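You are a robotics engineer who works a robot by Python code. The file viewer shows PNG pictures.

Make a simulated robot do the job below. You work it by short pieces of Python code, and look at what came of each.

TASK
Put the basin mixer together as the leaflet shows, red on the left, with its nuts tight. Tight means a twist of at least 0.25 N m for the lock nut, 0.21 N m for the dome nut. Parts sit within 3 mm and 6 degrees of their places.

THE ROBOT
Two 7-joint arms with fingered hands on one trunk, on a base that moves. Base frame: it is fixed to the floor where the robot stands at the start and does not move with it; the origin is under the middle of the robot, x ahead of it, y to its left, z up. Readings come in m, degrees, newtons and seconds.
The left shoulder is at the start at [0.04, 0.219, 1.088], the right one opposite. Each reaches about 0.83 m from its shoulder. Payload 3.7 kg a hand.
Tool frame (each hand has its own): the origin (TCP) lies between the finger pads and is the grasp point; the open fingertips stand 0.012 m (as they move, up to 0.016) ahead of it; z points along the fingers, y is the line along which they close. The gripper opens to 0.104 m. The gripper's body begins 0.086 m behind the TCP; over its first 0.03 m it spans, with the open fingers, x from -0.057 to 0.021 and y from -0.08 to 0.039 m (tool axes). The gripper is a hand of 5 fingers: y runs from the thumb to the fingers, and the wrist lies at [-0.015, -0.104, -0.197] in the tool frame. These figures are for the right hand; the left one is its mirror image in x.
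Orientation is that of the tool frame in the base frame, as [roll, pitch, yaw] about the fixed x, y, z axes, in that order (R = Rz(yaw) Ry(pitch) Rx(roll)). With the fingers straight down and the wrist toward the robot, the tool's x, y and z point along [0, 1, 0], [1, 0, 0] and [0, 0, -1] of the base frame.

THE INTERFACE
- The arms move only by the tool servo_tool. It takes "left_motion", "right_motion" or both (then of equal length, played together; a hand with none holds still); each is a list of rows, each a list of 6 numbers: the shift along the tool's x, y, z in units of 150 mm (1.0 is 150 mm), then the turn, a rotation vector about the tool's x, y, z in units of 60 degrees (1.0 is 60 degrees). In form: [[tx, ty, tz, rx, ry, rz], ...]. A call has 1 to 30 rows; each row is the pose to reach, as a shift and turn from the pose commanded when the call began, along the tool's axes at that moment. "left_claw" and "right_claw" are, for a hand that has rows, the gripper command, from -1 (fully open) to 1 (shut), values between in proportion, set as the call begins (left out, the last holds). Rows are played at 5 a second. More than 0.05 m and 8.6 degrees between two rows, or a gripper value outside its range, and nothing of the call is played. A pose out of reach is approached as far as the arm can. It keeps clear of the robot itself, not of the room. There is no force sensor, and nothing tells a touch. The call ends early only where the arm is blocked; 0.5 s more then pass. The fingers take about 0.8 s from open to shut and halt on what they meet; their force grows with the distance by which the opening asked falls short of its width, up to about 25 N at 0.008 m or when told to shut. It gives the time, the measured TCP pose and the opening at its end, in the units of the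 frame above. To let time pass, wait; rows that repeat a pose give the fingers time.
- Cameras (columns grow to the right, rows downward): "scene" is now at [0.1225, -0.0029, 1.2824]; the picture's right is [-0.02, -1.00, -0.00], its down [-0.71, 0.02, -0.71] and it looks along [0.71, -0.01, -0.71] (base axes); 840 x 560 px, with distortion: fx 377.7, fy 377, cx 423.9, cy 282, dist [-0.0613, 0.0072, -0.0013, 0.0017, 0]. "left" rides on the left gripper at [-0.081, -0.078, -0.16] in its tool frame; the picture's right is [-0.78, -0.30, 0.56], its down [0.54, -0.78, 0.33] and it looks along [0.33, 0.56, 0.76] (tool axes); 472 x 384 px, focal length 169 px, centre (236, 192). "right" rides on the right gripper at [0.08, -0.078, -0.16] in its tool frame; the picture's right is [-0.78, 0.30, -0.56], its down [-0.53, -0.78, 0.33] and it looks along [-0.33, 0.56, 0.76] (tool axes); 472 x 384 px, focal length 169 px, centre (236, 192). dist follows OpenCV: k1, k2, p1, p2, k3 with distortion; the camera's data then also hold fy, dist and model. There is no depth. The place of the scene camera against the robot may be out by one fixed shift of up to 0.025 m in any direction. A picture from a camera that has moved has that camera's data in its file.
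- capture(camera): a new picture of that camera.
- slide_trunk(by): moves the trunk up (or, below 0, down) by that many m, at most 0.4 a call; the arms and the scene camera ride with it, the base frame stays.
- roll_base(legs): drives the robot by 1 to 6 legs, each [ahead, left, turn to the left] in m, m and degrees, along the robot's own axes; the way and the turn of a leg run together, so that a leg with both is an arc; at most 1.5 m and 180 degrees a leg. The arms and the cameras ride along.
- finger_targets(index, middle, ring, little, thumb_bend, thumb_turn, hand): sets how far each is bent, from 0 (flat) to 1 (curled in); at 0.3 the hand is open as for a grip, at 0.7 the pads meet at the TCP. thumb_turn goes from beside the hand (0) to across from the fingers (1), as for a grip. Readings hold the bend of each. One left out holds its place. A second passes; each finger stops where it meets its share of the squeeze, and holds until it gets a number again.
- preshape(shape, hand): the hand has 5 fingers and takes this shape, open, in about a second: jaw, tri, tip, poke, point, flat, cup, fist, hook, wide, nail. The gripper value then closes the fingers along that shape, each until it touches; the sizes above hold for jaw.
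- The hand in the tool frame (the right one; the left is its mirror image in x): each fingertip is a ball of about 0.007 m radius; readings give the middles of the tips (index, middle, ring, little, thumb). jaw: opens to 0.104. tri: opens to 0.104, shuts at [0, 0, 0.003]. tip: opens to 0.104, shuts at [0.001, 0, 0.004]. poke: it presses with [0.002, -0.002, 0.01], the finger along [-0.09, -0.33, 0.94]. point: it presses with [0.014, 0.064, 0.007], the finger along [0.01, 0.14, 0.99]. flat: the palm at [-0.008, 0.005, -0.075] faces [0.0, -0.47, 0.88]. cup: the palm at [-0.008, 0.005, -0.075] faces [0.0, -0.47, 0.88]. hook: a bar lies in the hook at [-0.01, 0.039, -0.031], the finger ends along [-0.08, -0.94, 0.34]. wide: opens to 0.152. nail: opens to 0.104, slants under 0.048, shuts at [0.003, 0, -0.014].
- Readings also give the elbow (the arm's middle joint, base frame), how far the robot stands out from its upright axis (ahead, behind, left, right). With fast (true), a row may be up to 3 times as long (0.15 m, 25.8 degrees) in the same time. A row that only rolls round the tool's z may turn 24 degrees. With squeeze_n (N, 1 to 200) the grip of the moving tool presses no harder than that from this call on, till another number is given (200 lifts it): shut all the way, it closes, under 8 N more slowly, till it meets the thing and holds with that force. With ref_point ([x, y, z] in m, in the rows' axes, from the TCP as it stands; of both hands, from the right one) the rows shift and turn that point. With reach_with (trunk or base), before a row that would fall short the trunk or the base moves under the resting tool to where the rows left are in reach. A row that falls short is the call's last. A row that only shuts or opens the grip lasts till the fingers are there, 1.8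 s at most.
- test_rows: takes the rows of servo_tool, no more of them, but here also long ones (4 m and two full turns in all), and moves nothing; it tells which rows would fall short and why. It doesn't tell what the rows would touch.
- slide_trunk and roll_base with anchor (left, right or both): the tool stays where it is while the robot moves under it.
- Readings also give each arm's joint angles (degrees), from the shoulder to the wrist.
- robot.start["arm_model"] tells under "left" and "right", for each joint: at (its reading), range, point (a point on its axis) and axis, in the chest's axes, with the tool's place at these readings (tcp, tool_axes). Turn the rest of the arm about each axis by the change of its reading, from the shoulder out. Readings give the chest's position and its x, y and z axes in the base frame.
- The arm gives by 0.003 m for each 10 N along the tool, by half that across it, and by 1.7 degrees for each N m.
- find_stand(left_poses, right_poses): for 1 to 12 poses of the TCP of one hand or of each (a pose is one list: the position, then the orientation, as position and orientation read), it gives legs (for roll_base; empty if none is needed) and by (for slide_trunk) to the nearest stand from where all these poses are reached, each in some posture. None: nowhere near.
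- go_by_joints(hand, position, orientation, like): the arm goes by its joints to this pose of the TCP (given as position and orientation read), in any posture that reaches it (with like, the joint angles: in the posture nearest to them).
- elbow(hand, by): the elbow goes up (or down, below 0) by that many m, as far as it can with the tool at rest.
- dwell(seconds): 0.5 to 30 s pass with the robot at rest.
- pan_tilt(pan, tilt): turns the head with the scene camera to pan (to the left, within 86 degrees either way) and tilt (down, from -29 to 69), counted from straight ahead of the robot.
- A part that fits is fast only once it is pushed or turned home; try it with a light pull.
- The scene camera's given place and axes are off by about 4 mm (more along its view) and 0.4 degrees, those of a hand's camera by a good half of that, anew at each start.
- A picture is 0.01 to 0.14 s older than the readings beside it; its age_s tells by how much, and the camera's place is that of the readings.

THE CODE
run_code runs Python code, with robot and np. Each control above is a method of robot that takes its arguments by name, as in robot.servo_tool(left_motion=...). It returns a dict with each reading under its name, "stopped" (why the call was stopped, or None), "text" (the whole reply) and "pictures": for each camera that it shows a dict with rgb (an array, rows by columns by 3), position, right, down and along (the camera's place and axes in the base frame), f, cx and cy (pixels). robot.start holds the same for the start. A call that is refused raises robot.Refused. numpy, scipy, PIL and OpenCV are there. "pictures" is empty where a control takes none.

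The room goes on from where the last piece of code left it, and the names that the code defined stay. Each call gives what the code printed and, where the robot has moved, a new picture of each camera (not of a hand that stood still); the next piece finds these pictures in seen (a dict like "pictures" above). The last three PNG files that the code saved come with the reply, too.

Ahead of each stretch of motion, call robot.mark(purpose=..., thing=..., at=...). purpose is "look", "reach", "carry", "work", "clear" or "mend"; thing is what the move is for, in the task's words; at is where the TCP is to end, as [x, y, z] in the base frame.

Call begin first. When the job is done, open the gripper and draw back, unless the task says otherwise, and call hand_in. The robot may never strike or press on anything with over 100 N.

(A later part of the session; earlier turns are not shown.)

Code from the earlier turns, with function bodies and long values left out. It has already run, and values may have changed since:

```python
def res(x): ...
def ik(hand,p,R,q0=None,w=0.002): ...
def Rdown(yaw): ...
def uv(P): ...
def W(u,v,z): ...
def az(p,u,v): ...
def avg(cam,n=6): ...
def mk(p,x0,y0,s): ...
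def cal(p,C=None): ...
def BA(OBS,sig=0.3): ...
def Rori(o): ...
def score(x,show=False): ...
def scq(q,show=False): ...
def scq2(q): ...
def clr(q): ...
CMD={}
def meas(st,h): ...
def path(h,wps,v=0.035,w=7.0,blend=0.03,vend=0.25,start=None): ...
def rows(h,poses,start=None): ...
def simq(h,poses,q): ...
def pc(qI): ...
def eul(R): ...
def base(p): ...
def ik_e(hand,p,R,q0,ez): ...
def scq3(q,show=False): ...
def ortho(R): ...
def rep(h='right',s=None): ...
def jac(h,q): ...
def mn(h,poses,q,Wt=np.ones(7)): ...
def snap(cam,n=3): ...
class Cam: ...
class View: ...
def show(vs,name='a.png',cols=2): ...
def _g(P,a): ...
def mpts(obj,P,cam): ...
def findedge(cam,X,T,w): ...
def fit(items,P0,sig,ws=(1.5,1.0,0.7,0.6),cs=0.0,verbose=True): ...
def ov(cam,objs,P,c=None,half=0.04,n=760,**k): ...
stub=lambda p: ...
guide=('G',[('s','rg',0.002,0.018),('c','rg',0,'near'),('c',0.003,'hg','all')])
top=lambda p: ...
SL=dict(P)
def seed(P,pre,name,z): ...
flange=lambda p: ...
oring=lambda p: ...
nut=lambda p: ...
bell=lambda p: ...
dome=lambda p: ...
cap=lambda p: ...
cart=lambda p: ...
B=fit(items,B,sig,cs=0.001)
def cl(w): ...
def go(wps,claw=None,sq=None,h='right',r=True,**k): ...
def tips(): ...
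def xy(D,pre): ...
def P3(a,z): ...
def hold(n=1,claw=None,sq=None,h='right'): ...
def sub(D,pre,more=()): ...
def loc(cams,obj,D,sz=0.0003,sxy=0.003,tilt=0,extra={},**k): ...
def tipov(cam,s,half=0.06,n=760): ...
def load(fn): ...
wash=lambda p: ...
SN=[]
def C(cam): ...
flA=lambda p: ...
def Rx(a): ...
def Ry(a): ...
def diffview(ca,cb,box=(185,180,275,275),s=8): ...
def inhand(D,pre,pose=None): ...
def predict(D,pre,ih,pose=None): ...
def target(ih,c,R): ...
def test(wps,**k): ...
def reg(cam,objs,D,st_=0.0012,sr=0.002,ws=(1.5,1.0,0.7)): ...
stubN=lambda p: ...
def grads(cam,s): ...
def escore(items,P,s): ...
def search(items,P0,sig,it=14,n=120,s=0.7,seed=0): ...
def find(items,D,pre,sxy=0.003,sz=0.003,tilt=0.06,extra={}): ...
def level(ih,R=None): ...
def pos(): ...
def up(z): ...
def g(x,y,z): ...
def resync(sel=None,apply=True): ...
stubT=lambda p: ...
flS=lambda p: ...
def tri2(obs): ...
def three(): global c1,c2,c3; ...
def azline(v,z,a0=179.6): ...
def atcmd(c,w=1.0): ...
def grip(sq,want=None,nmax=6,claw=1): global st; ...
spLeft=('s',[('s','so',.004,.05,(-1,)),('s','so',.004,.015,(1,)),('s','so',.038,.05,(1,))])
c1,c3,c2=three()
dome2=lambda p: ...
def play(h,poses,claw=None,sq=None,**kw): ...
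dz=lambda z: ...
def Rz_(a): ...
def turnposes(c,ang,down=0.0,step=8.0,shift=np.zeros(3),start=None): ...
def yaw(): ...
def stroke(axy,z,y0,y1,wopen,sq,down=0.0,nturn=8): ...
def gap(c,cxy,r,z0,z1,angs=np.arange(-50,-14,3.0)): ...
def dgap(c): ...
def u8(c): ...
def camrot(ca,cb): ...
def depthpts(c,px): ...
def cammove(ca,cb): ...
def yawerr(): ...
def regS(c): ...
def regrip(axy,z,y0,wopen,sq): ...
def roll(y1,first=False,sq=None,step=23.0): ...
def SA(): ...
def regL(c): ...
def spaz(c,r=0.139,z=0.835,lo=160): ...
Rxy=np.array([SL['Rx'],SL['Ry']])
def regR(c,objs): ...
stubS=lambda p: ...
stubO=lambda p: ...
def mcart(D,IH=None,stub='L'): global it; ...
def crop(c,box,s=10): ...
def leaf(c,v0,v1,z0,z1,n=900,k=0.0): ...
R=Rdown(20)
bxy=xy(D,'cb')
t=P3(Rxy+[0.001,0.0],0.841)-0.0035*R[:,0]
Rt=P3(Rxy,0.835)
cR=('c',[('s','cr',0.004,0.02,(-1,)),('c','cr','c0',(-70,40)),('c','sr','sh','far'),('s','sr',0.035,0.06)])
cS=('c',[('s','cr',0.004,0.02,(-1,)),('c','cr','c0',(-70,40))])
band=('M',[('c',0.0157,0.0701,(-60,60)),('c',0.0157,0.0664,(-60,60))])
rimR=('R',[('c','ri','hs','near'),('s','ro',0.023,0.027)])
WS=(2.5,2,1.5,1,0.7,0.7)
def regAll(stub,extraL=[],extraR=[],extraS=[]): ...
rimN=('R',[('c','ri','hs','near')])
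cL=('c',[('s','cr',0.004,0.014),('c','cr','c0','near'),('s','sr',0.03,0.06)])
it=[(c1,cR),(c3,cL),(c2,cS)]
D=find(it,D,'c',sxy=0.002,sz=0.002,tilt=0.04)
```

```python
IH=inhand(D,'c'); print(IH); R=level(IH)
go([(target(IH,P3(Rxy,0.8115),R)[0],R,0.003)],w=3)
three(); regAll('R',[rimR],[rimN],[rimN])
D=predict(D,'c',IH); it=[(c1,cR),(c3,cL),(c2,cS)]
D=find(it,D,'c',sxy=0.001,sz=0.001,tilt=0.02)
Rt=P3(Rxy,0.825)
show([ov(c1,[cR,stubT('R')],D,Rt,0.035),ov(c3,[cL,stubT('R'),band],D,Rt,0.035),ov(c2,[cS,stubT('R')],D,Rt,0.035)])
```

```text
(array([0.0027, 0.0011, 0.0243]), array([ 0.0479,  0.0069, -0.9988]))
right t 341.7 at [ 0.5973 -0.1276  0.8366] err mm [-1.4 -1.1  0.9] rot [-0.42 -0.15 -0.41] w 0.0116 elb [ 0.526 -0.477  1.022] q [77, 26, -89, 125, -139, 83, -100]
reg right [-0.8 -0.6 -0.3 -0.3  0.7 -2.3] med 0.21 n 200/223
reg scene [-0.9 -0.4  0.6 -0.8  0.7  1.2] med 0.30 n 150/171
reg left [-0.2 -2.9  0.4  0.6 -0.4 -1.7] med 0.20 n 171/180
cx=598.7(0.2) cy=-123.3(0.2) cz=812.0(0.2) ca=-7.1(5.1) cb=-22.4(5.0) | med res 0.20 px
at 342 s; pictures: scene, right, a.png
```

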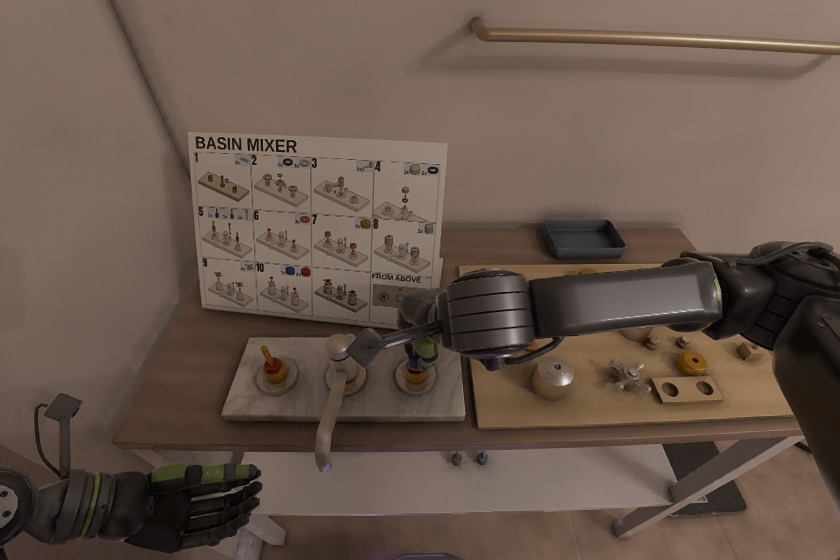

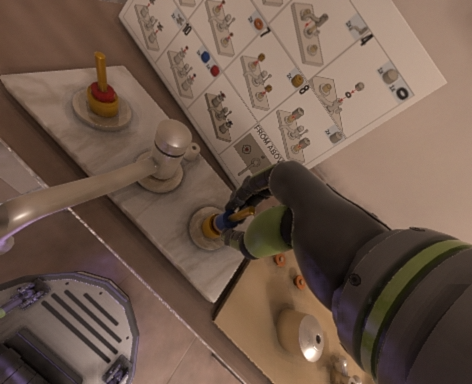

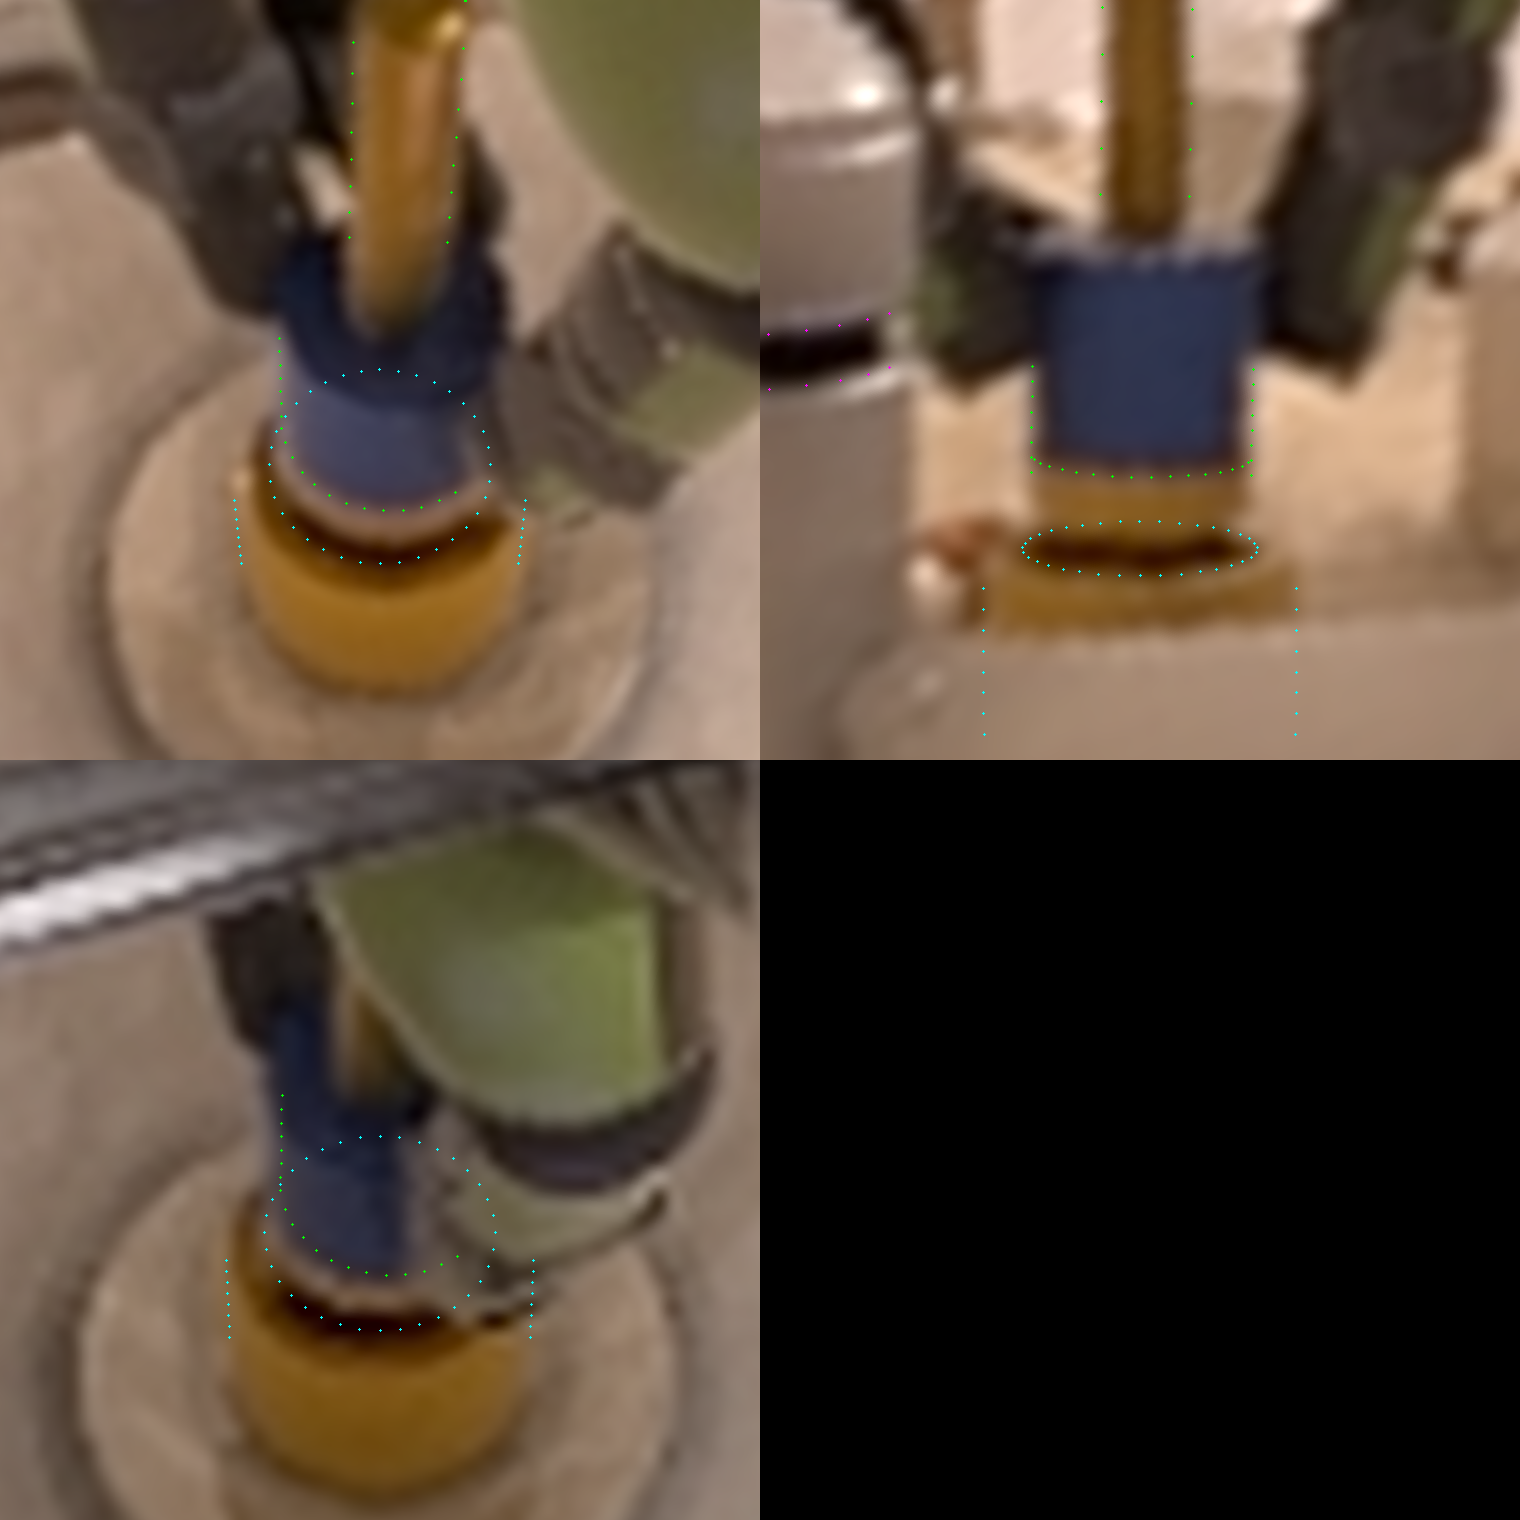

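```python
p0=pos()+np.array([0.0,0.0006,0])
go([(p0+dz(-0.0005),None,0.002),(p0+dz(-0.0105),None,0.0025)],blend=0.001)
three()
show([View(c1,Rt,0.035),View(c3,Rt,0.035)])
```

```text
right t 343.4 at [ 0.5989 -0.1264  0.826 ] err mm [ 0.2 -0.5  0.8] rot [-0.42 -0.15 -0.41] w 0.0123 elb [ 0.527 -0.479  1.018] q [76, 26, -90, 124, -140, 82, -99]
at 343 s; pictures: scene, right, a.png
```

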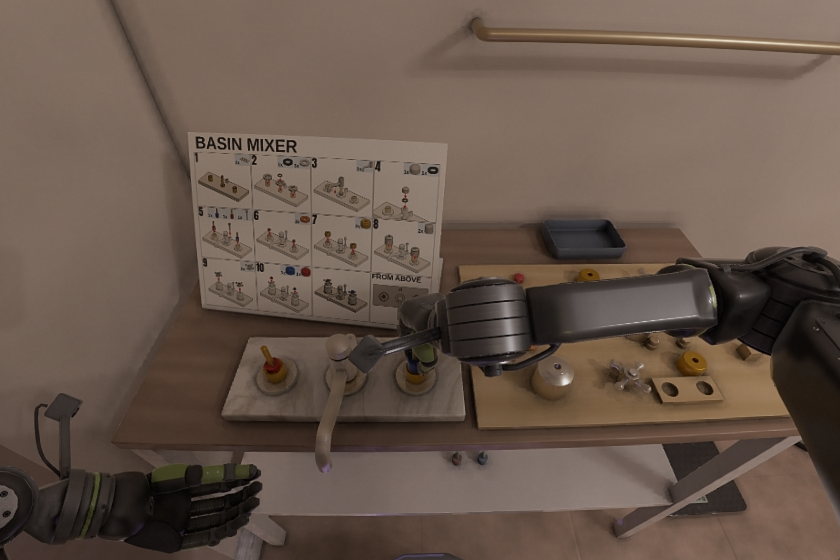

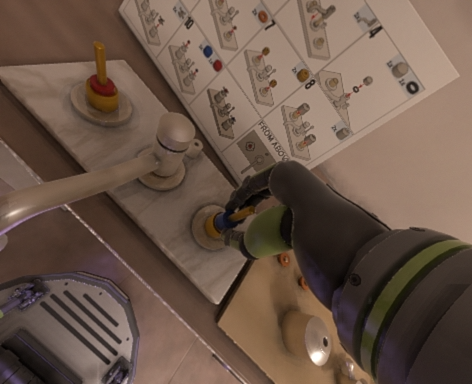

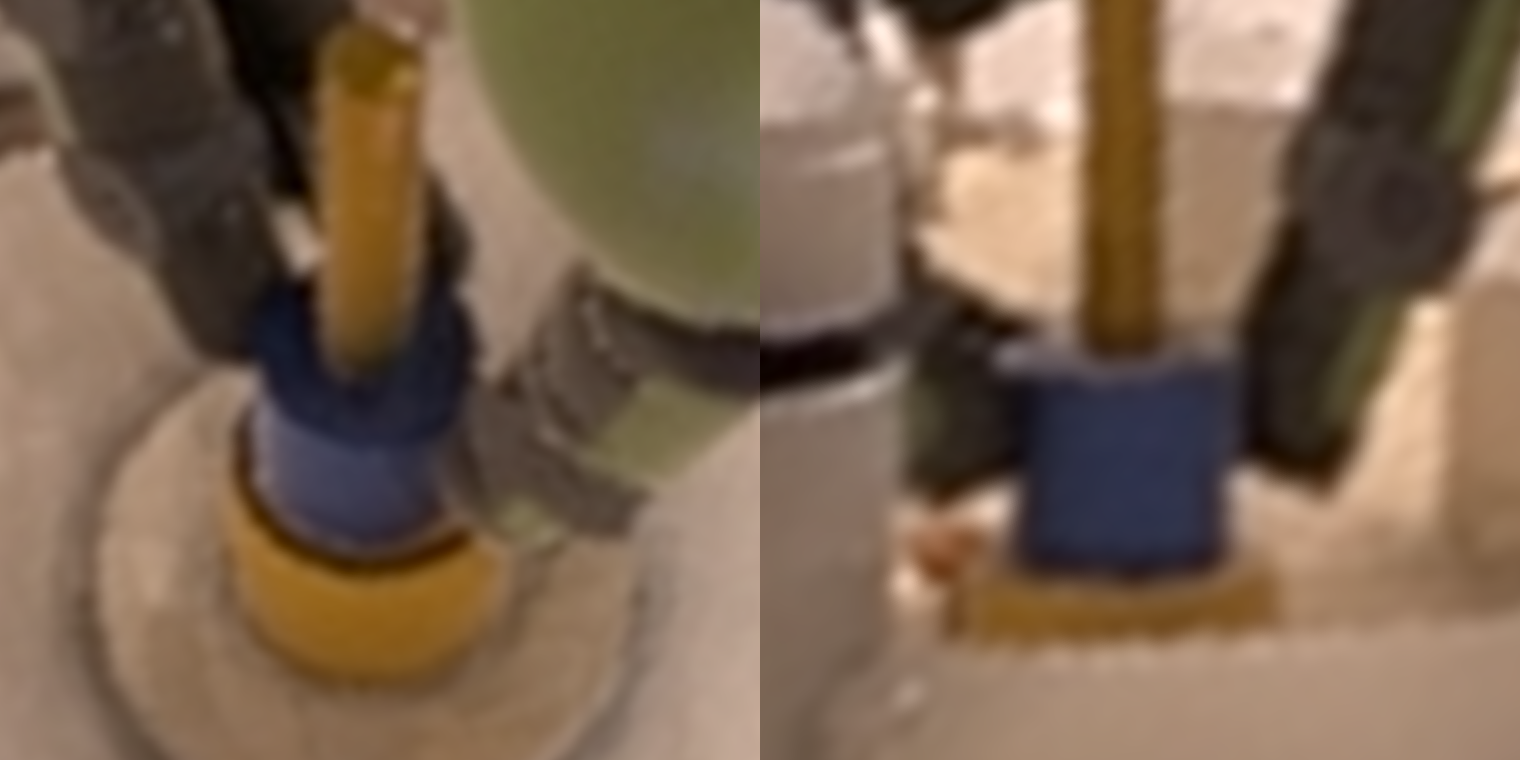

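```python
go([(pos()+dz(-0.003),None,0.003)],r=False)
robot.mark(purpose='clear',thing='blue cartridge',at=base(pos()+dz(0.07)))
hold(1,claw=cl(0.036))
three(); regAll('R',[rimR],[rimN],[rimN])
D.update(cx=Rxy[0],cy=Rxy[1],cz=0.7903,ca=0,cb=0)
cTop=('c',[('c','cr','ch','near'),('c','sr','sh','far'),('s','sr',0.03,0.06)])
show([ov(c1,[cTop],D,Rt,0.04),ov(c3,[cTop],D,Rt,0.04)])
```

```text
right t 345.6 at [ 0.5984 -0.1264  0.8249] err mm [-0.3 -0.5  2.7] rot [-0.42 -0.15 -0.41] w 0.0354 elb [ 0.529 -0.477  1.016] q [76, 26, -90, 124, -141, 82, -99]
reg right [-0.8 -0.6  0.1  0.5 -0.1 -3.1] med 0.20 n 201/223
reg scene [-1.3 -0.8  1.6 -1.3  0.7  2.1] med 0.21 n 146/171
reg left [-0.2 -3.   0.5  1.3  0.1 -1.4] med 0.20 n 175/180
at 346 s; pictures: scene, right, a.png
```

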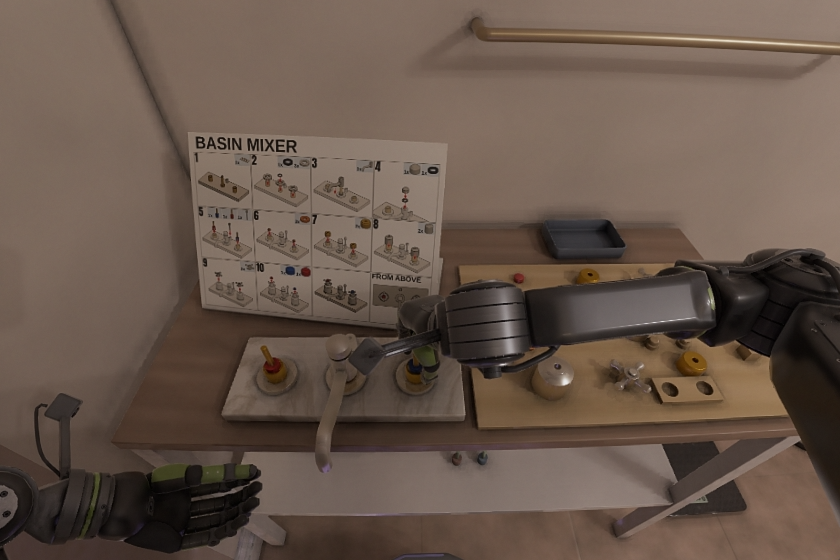

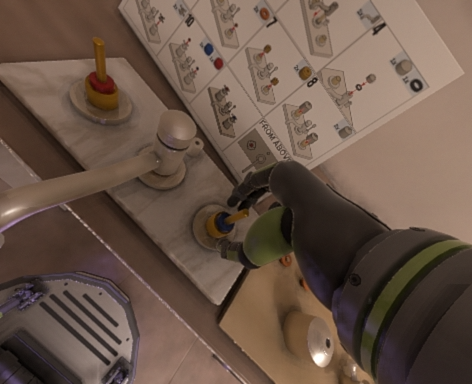

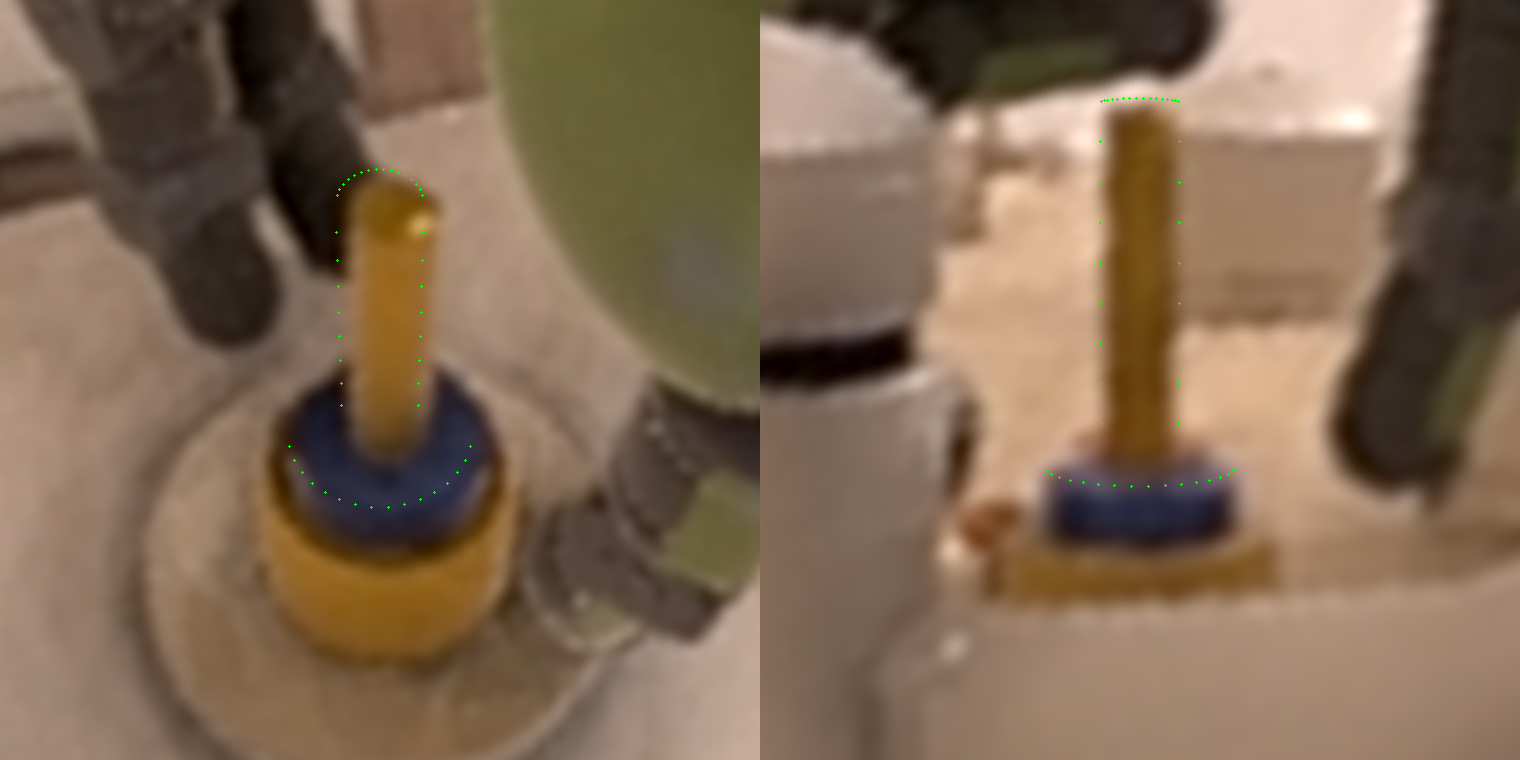

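```python
rxy=np.array([0.630,-0.667]); R=Rdown(-20)
wps=[(P3(pos()[:2],0.885),None,0.025),(np.array([0.61,-0.25,0.905]),Rdown(10),0.045),(P3(rxy+[0,0.03],0.90),R,0.045),(P3(rxy,0.88),R,0.03)]
test(wps+[(P3(rxy,0.84),R,0.02)])
robot.mark(purpose='reach',thing='pop-up rod',at=base(P3(rxy,0.842)))
go(wps)
three(); atcmd(c1)
show([View(c1,P3(rxy,0.815),0.05),View(c2,P3(rxy,0.815),0.05),View(SN[-4],P3(rxy,0.815),0.05),View(SN[104],P3(rxy,0.815),0.05)])
```

```text
19 every row is in reach
right t 350.2 at [ 0.6299 -0.6665  0.8816] err mm [-0.1  0.5  1.6] rot [-0.03 -0.09  0.1 ] w 0.0354 elb [ 0.236 -0.672  1.096] q [73, 95, -76, 104, -110, 56, -144]
at 350 s; pictures: scene, right, a.png
```

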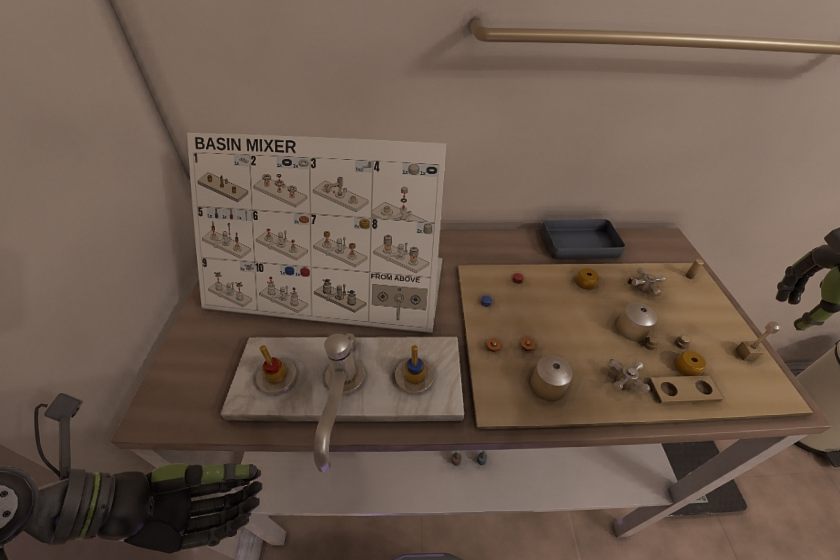

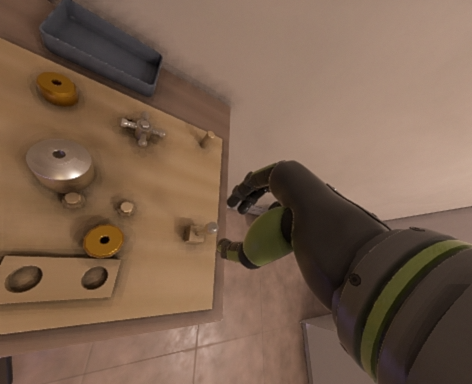

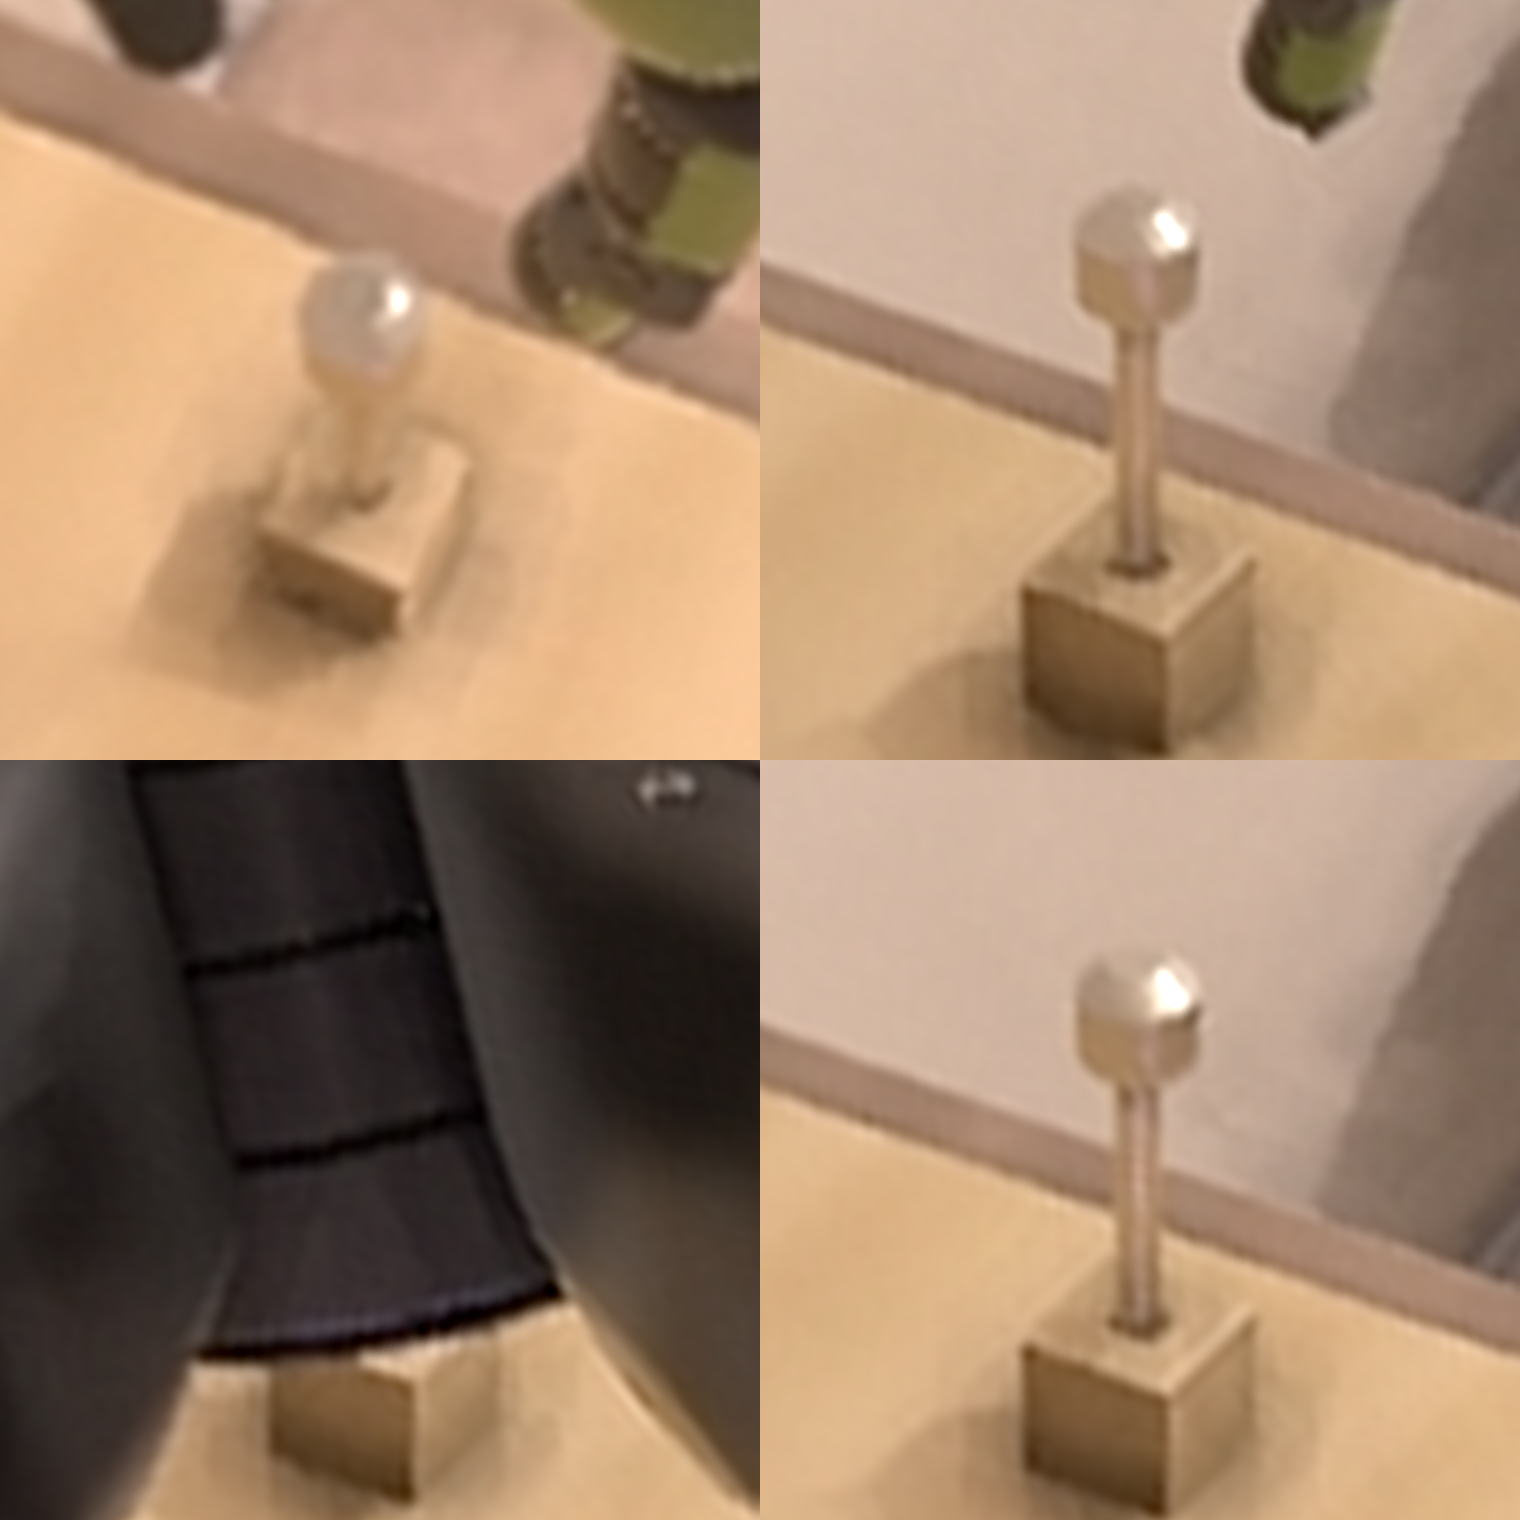

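```python
D=dict(qx=0.6315,qy=-0.666,qz=0.832,qr=0.008,qh=0.0105,qs=0.0027)
qS=('q',[('s','qr',0.001,0.009),('c','qr',0,'near'),('c','qr','qh','near'),('s','qs',-0.036,-0.008)])
qR=('q',[('c','qr','qh','all'),('s','qr',0.001,0.009)])
D2=dict(D); it=[(c2,qS)]
sg={'qx':0.002,'qy':0.002,'qz':0.002,'qr':0.0005,'qh':0.001,'qs':0.0003}
D2=search(it,D2,sg); D2=fit(it,D2,sg)
D1=dict(D2); it=[(c1,qR)]
D1=search(it,D1,{'qx':0.003,'qy':0.003}); D1=fit(it,D1,{'qx':0.003,'qy':0.003})
show([ov(c1,[qR],D1,P3(rxy,0.825),0.04),ov(c2,[qS],D2,P3(rxy,0.825),0.04)])
```

```text
qx=629.6(0.8) qy=-665.5(1.4) qz=830.1(1.2) qr=8.0(0.1) qh=10.5(0.4) qs=2.9(0.1) | med res 0.10 px
qx=630.4(0.2) qy=-663.2(0.2) | med res 0.18 px
at 350 s; pictures: a.png
```

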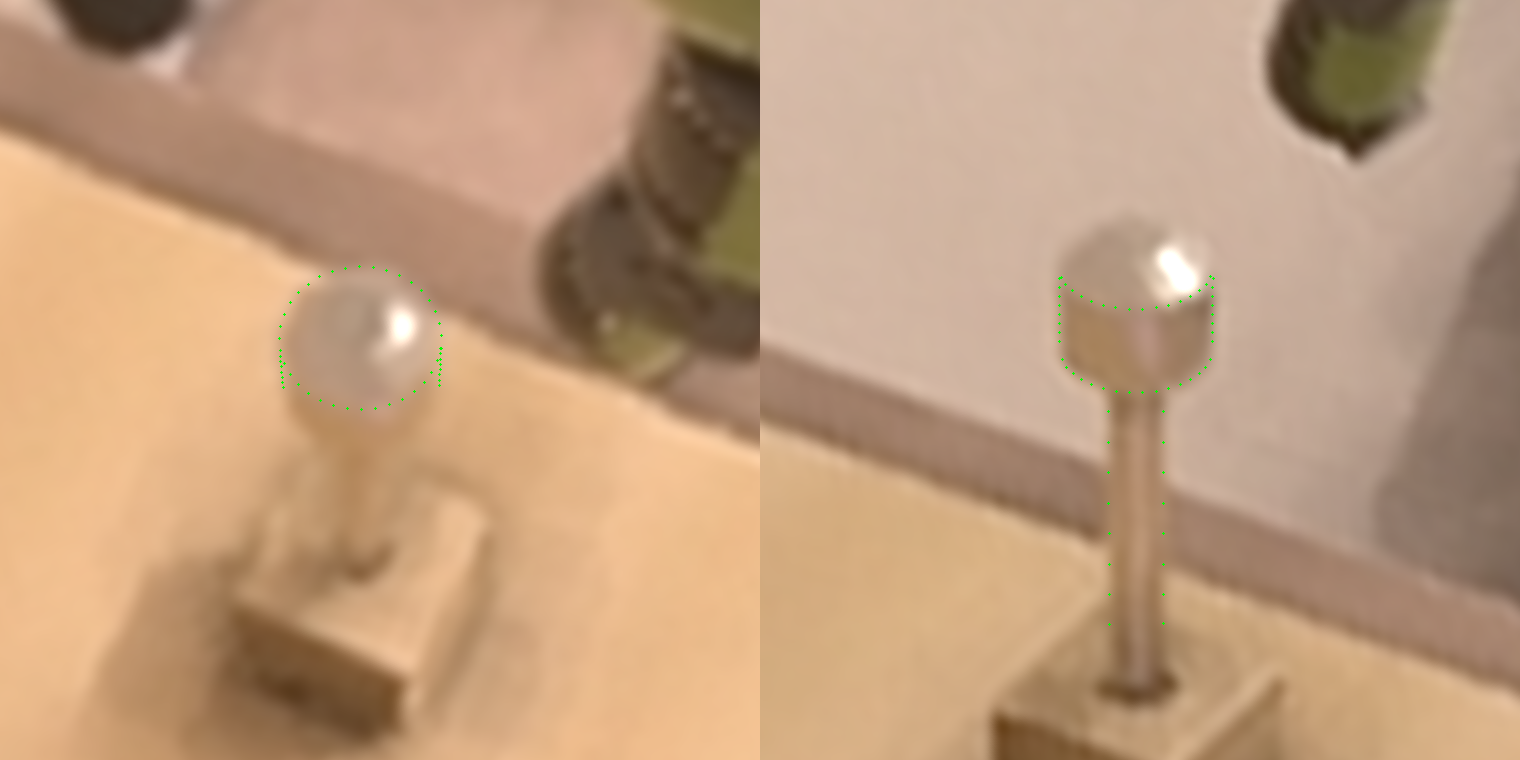

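```python
qxy=np.array([0.6302,-0.6630]); R=Rdown(-20)
t=P3(qxy,0.8395)-0.0008*R[:,1]
go([(t+dz(0.02),R,0.02),(t,R,0.01)],claw=cl(0.03))
print(grip(8,want=0.02))
three(); atcmd(c1)
show([ov(c1,[qR],D1,P3(rxy,0.825),0.04),ov(c2,[qS],D2,P3(rxy,0.825),0.04)])
```

```text
right t 351.4 at [ 0.6266 -0.6618  0.8405] err mm [-2.8  0.9  1. ] rot [-0.03 -0.09  0.1 ] w 0.0312 elb [ 0.24  -0.672  1.094] q [69, 94, -80, 105, -115, 49, -139]
right t 353.3 at [ 0.6268 -0.6618  0.8407] err mm [-2.6  0.9  1.2] rot [-0.03 -0.09  0.1 ] w 0.0079 elb [ 0.24  -0.672  1.094] q [69, 94, -80, 105, -115, 49, -139]
 w 0.008
[[ 0.0086  0.0092  0.0042]
 [-0.0084  0.0088  0.0037]
 [-0.0002 -0.0137  0.0017]]
True
at 354 s; pictures: scene, right, a.png
```

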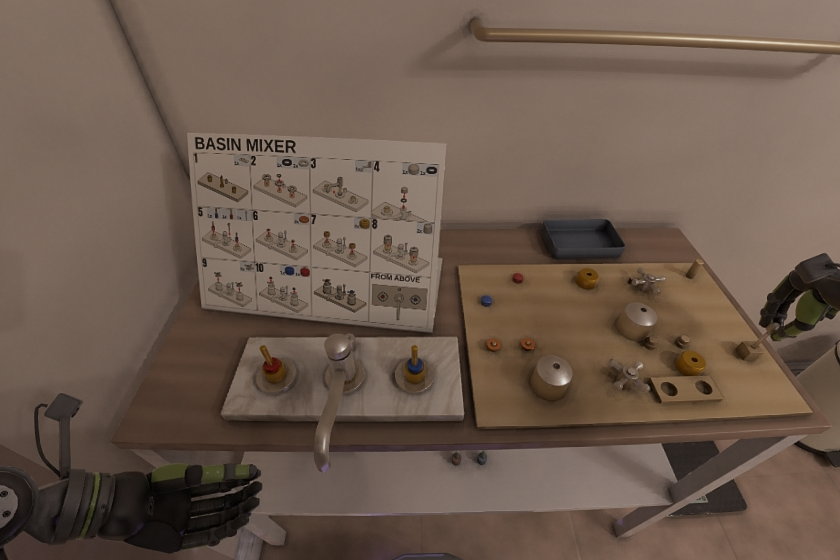

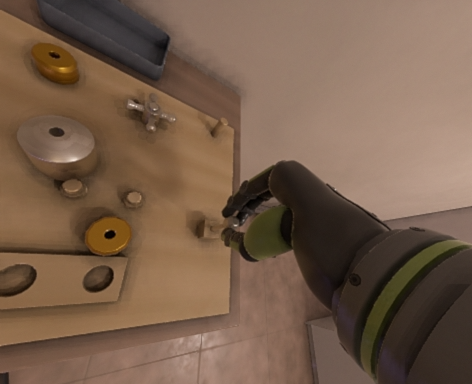

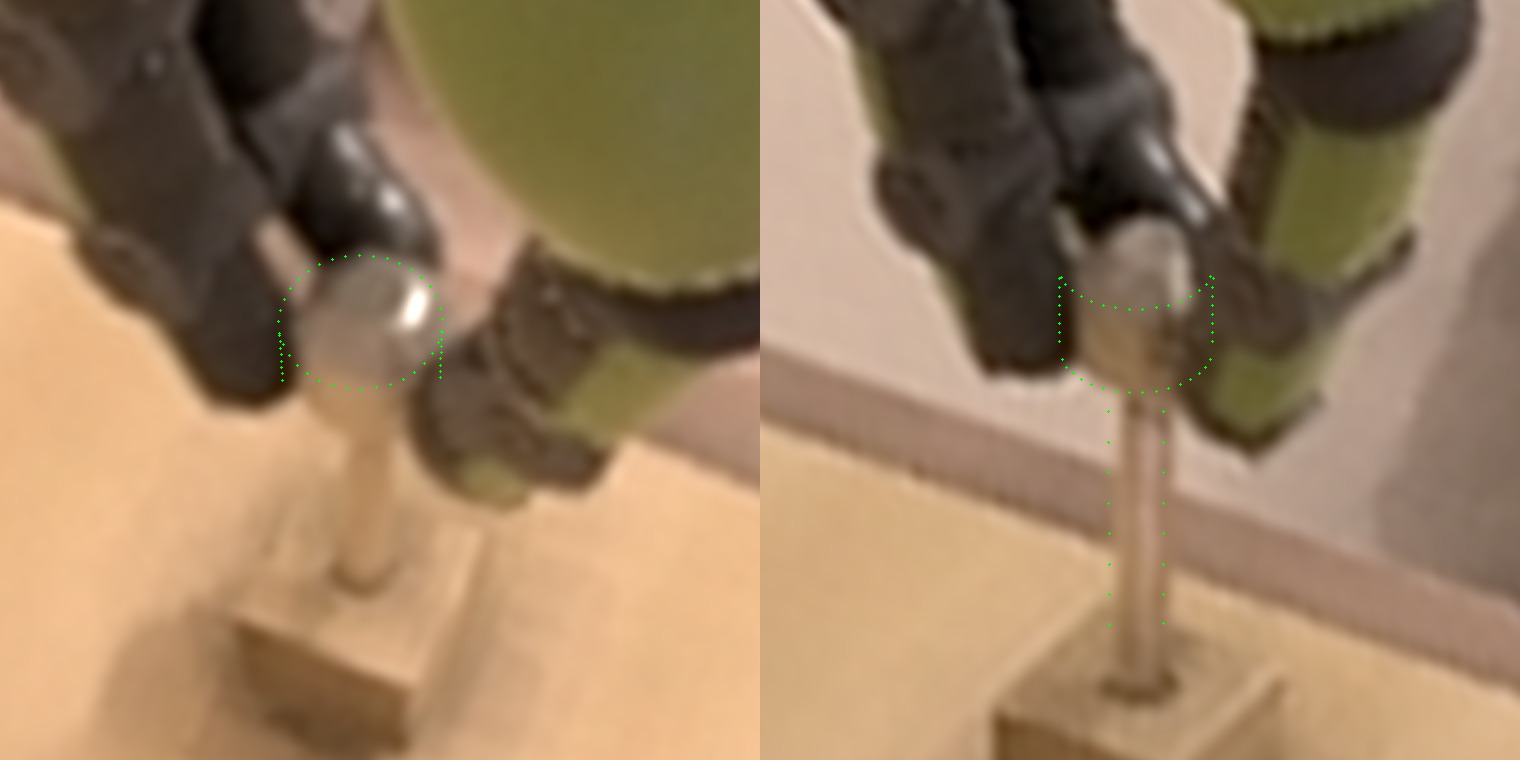

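```python
Gxy=np.array([SL['Gx'],SL['Gy']]); R=Rdown(60)
t=P3(Gxy+[0.001,0.001],0.884)
wps=[(pos()+dz(0.028),None,0.008),(pos()+np.array([0,0.005,0.07]),None,0.03),(np.array([0.655,-0.35,0.915]),Rdown(10),0.04),(np.array([0.657,-0.08,0.905]),R,0.035),(t+dz(0.015),R,0.025),(t,R,0.01)]
test(wps)
robot.mark(purpose='carry',thing='pop-up rod',at=base(P3(Gxy,0.858)))
go(wps)
three()
regR(c1,[flS('L'),flS('M'),flS('R'),stubO('R'),stubO('L'),guide])
reg(c2,[flS('L'),flS('R'),flS('M'),stubO('L'),stubO('R')],SL,ws=WS)
reg(c3,[flS('L'),stubO('L'),spLeft,flS('M'),band,guide],SL,ws=WS)
Gt=P3(Gxy,0.835)
show([ov(c1,[guide],SL,Gt,0.055),ov(c3,[guide],SL,Gt,0.06),ov(c2,[guide],SL,Gt,0.055)])
```

```text
26 every row is in reach
right t 360.0 at [ 0.6554 -0.0197  0.8844] err mm [-0.5  1.1  0.4] rot [-0.15 -0.26 -0.  ] w 0.0077 elb [ 0.551 -0.405  1.038] q [80, 12, -79, 95, -113, 65, -157]
reg right [-1.  -0.9 -0.3 -0.4  0.3 -0.6] med 0.21 n 203/223
reg scene [-0.4 -0.1 -0.6 -0.4  0.9  0.7] med 0.29 n 142/155
reg left [ 0.4 -2.1 -0.4  0.3 -0.2 -2. ] med 0.20 n 202/216
at 360 s; pictures: scene, right, a.png
```

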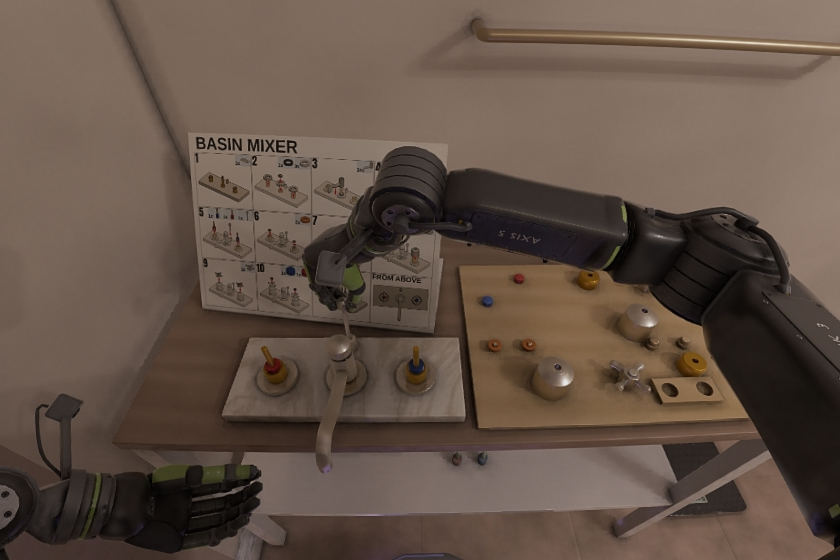

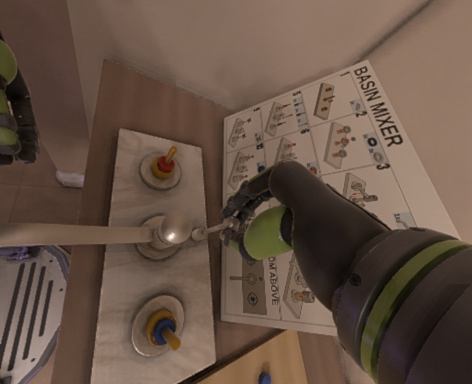

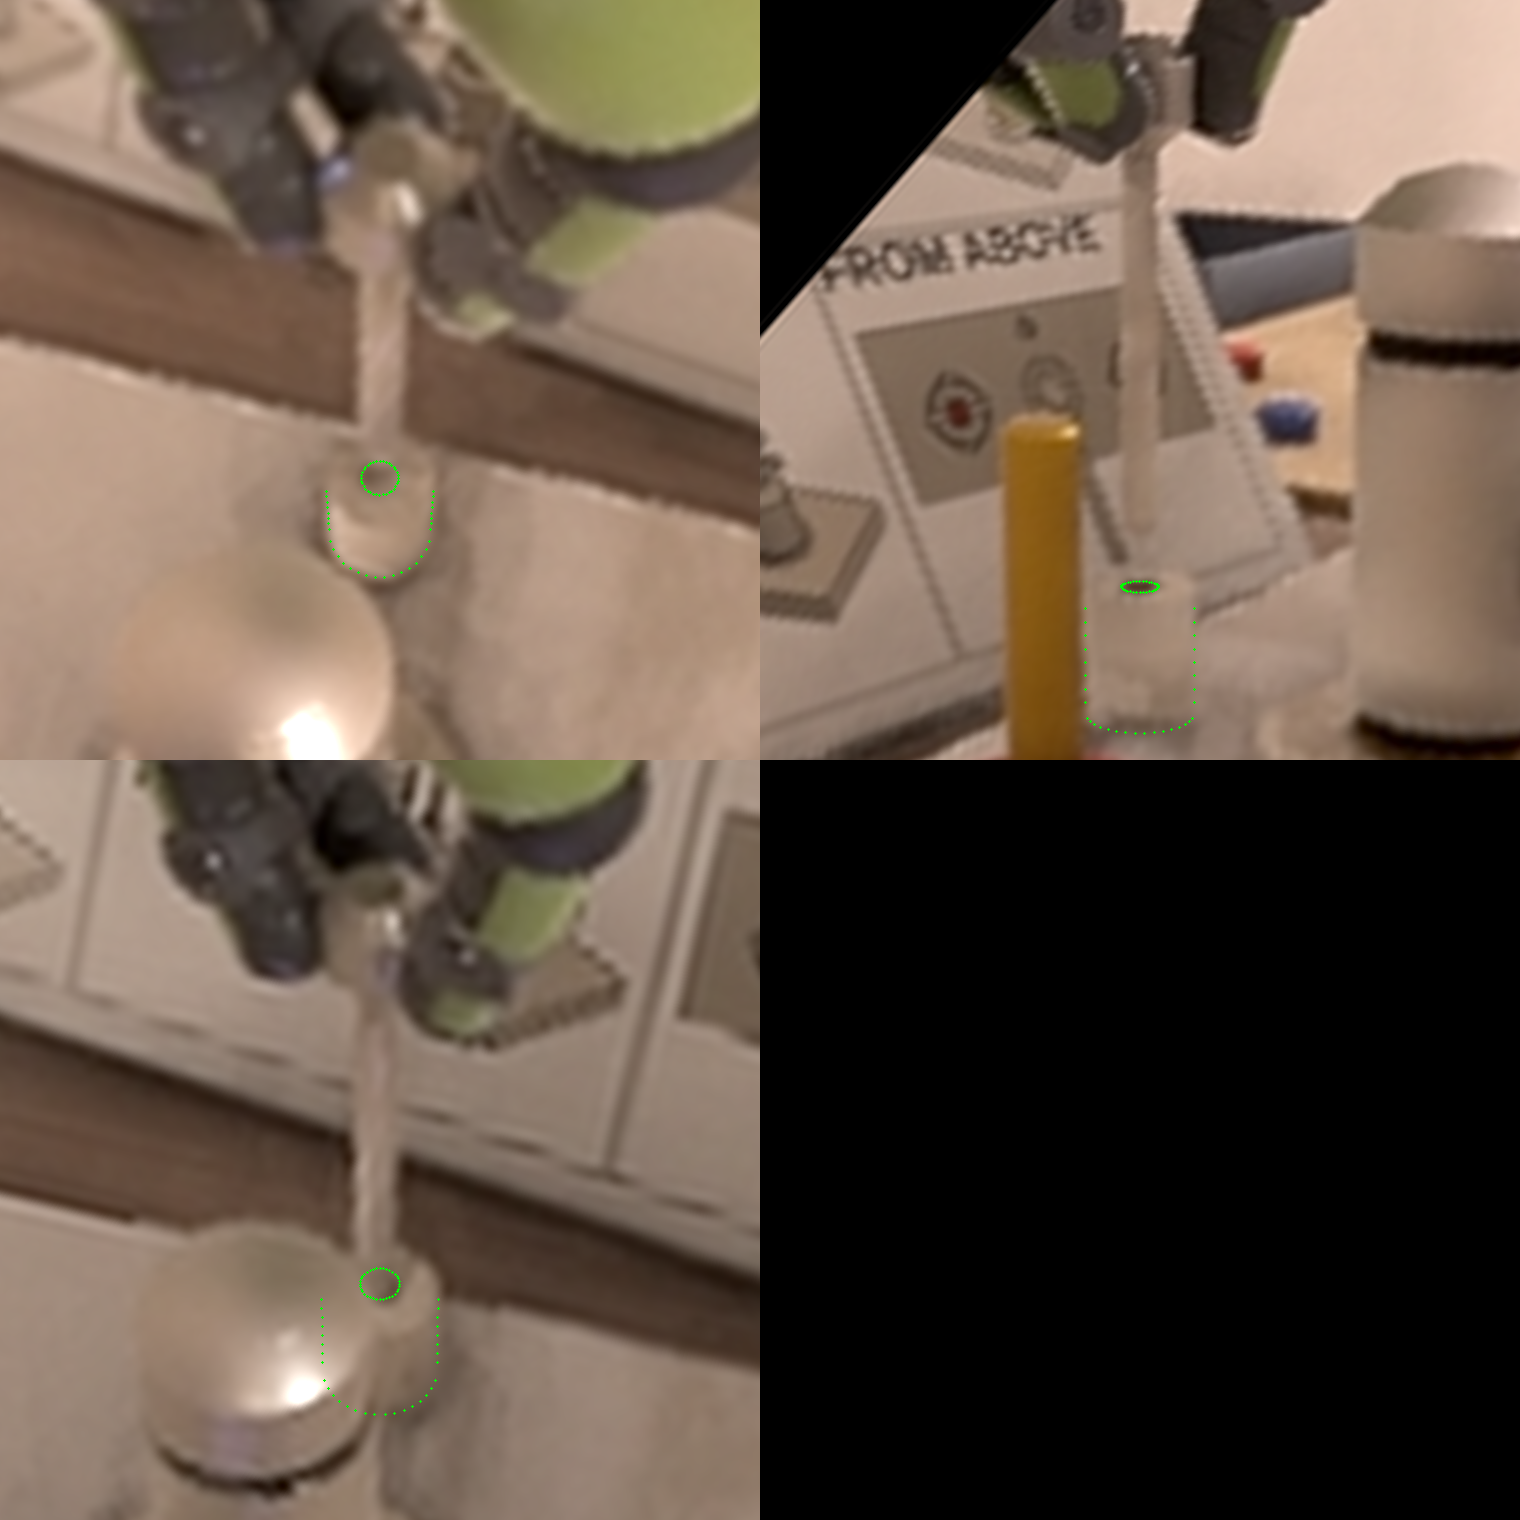

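```python
D=dict(SL); D.update(qx=Gxy[0],qy=Gxy[1],qz=0.809,qs=0.0028,qa=0,qb=0,gi=0.0032)
rL=('q',[('s','qs',0.002,0.02),('s','qs',0.02,0.04),('s','qs',0.04,0.058)])
rR=('q',[('s','qs',0.012,0.03),('s','qs',0.03,0.05)])
rS=('q',[('s','qs',0.003,0.025),('s','qs',0.025,0.05)])
hole=('G',[('c','gi','hg','all')]); holeN=('G',[('c','gi','hg','near')])
sg={'qx':0.001,'qy':0.001,'qa':0.02,'qb':0.02,'qs':0.0003}
for it in ([(c1,rR),(c3,rL)],[(c2,rS),(c3,rL)],[(c1,rR),(c3,rL),(c2,rS)]):
    D1=search(it,D,sg); D1=fit(it,D1,sg,ws=(0.8,0.6,0.6))
for it in ([(c1,holeN),(c3,hole)],[(c2,holeN),(c3,hole)]):
    D2=fit(it,D,{'Gx':0.001,'Gy':0.001,'gi':0.0005},ws=(0.8,0.6,0.6))
Gt=P3(Gxy,0.812)
show([ov(c1,[rR,hole],D1,Gt,0.022),ov(c3,[rL,hole],D1,Gt,0.022),ov(c2,[rS,hole],D1,Gt,0.022)])
```

```text
qx=655.2(0.3) qy=-21.6(0.3) qa=-5.9(7.5) qb=-11.6(7.7) qs=3.1(0.1) | med res 0.10 px
qx=654.8(0.2) qy=-21.0(0.2) qa=-7.5(7.0) qb=-3.9(7.4) qs=2.9(0.1) | med res 0.14 px
qx=655.0(0.2) qy=-21.1(0.2) qa=-1.8(6.9) qb=-20.7(6.5) qs=3.0(0.1) | med res 0.20 px
Gx=654.7(0.2) Gy=-22.0(0.3) gi=3.2(0.2) | med res 0.10 px
Gx=654.6(0.2) Gy=-22.3(0.2) gi=3.2(0.1) | med res 0.11 px
at 360 s; pictures: a.png
```

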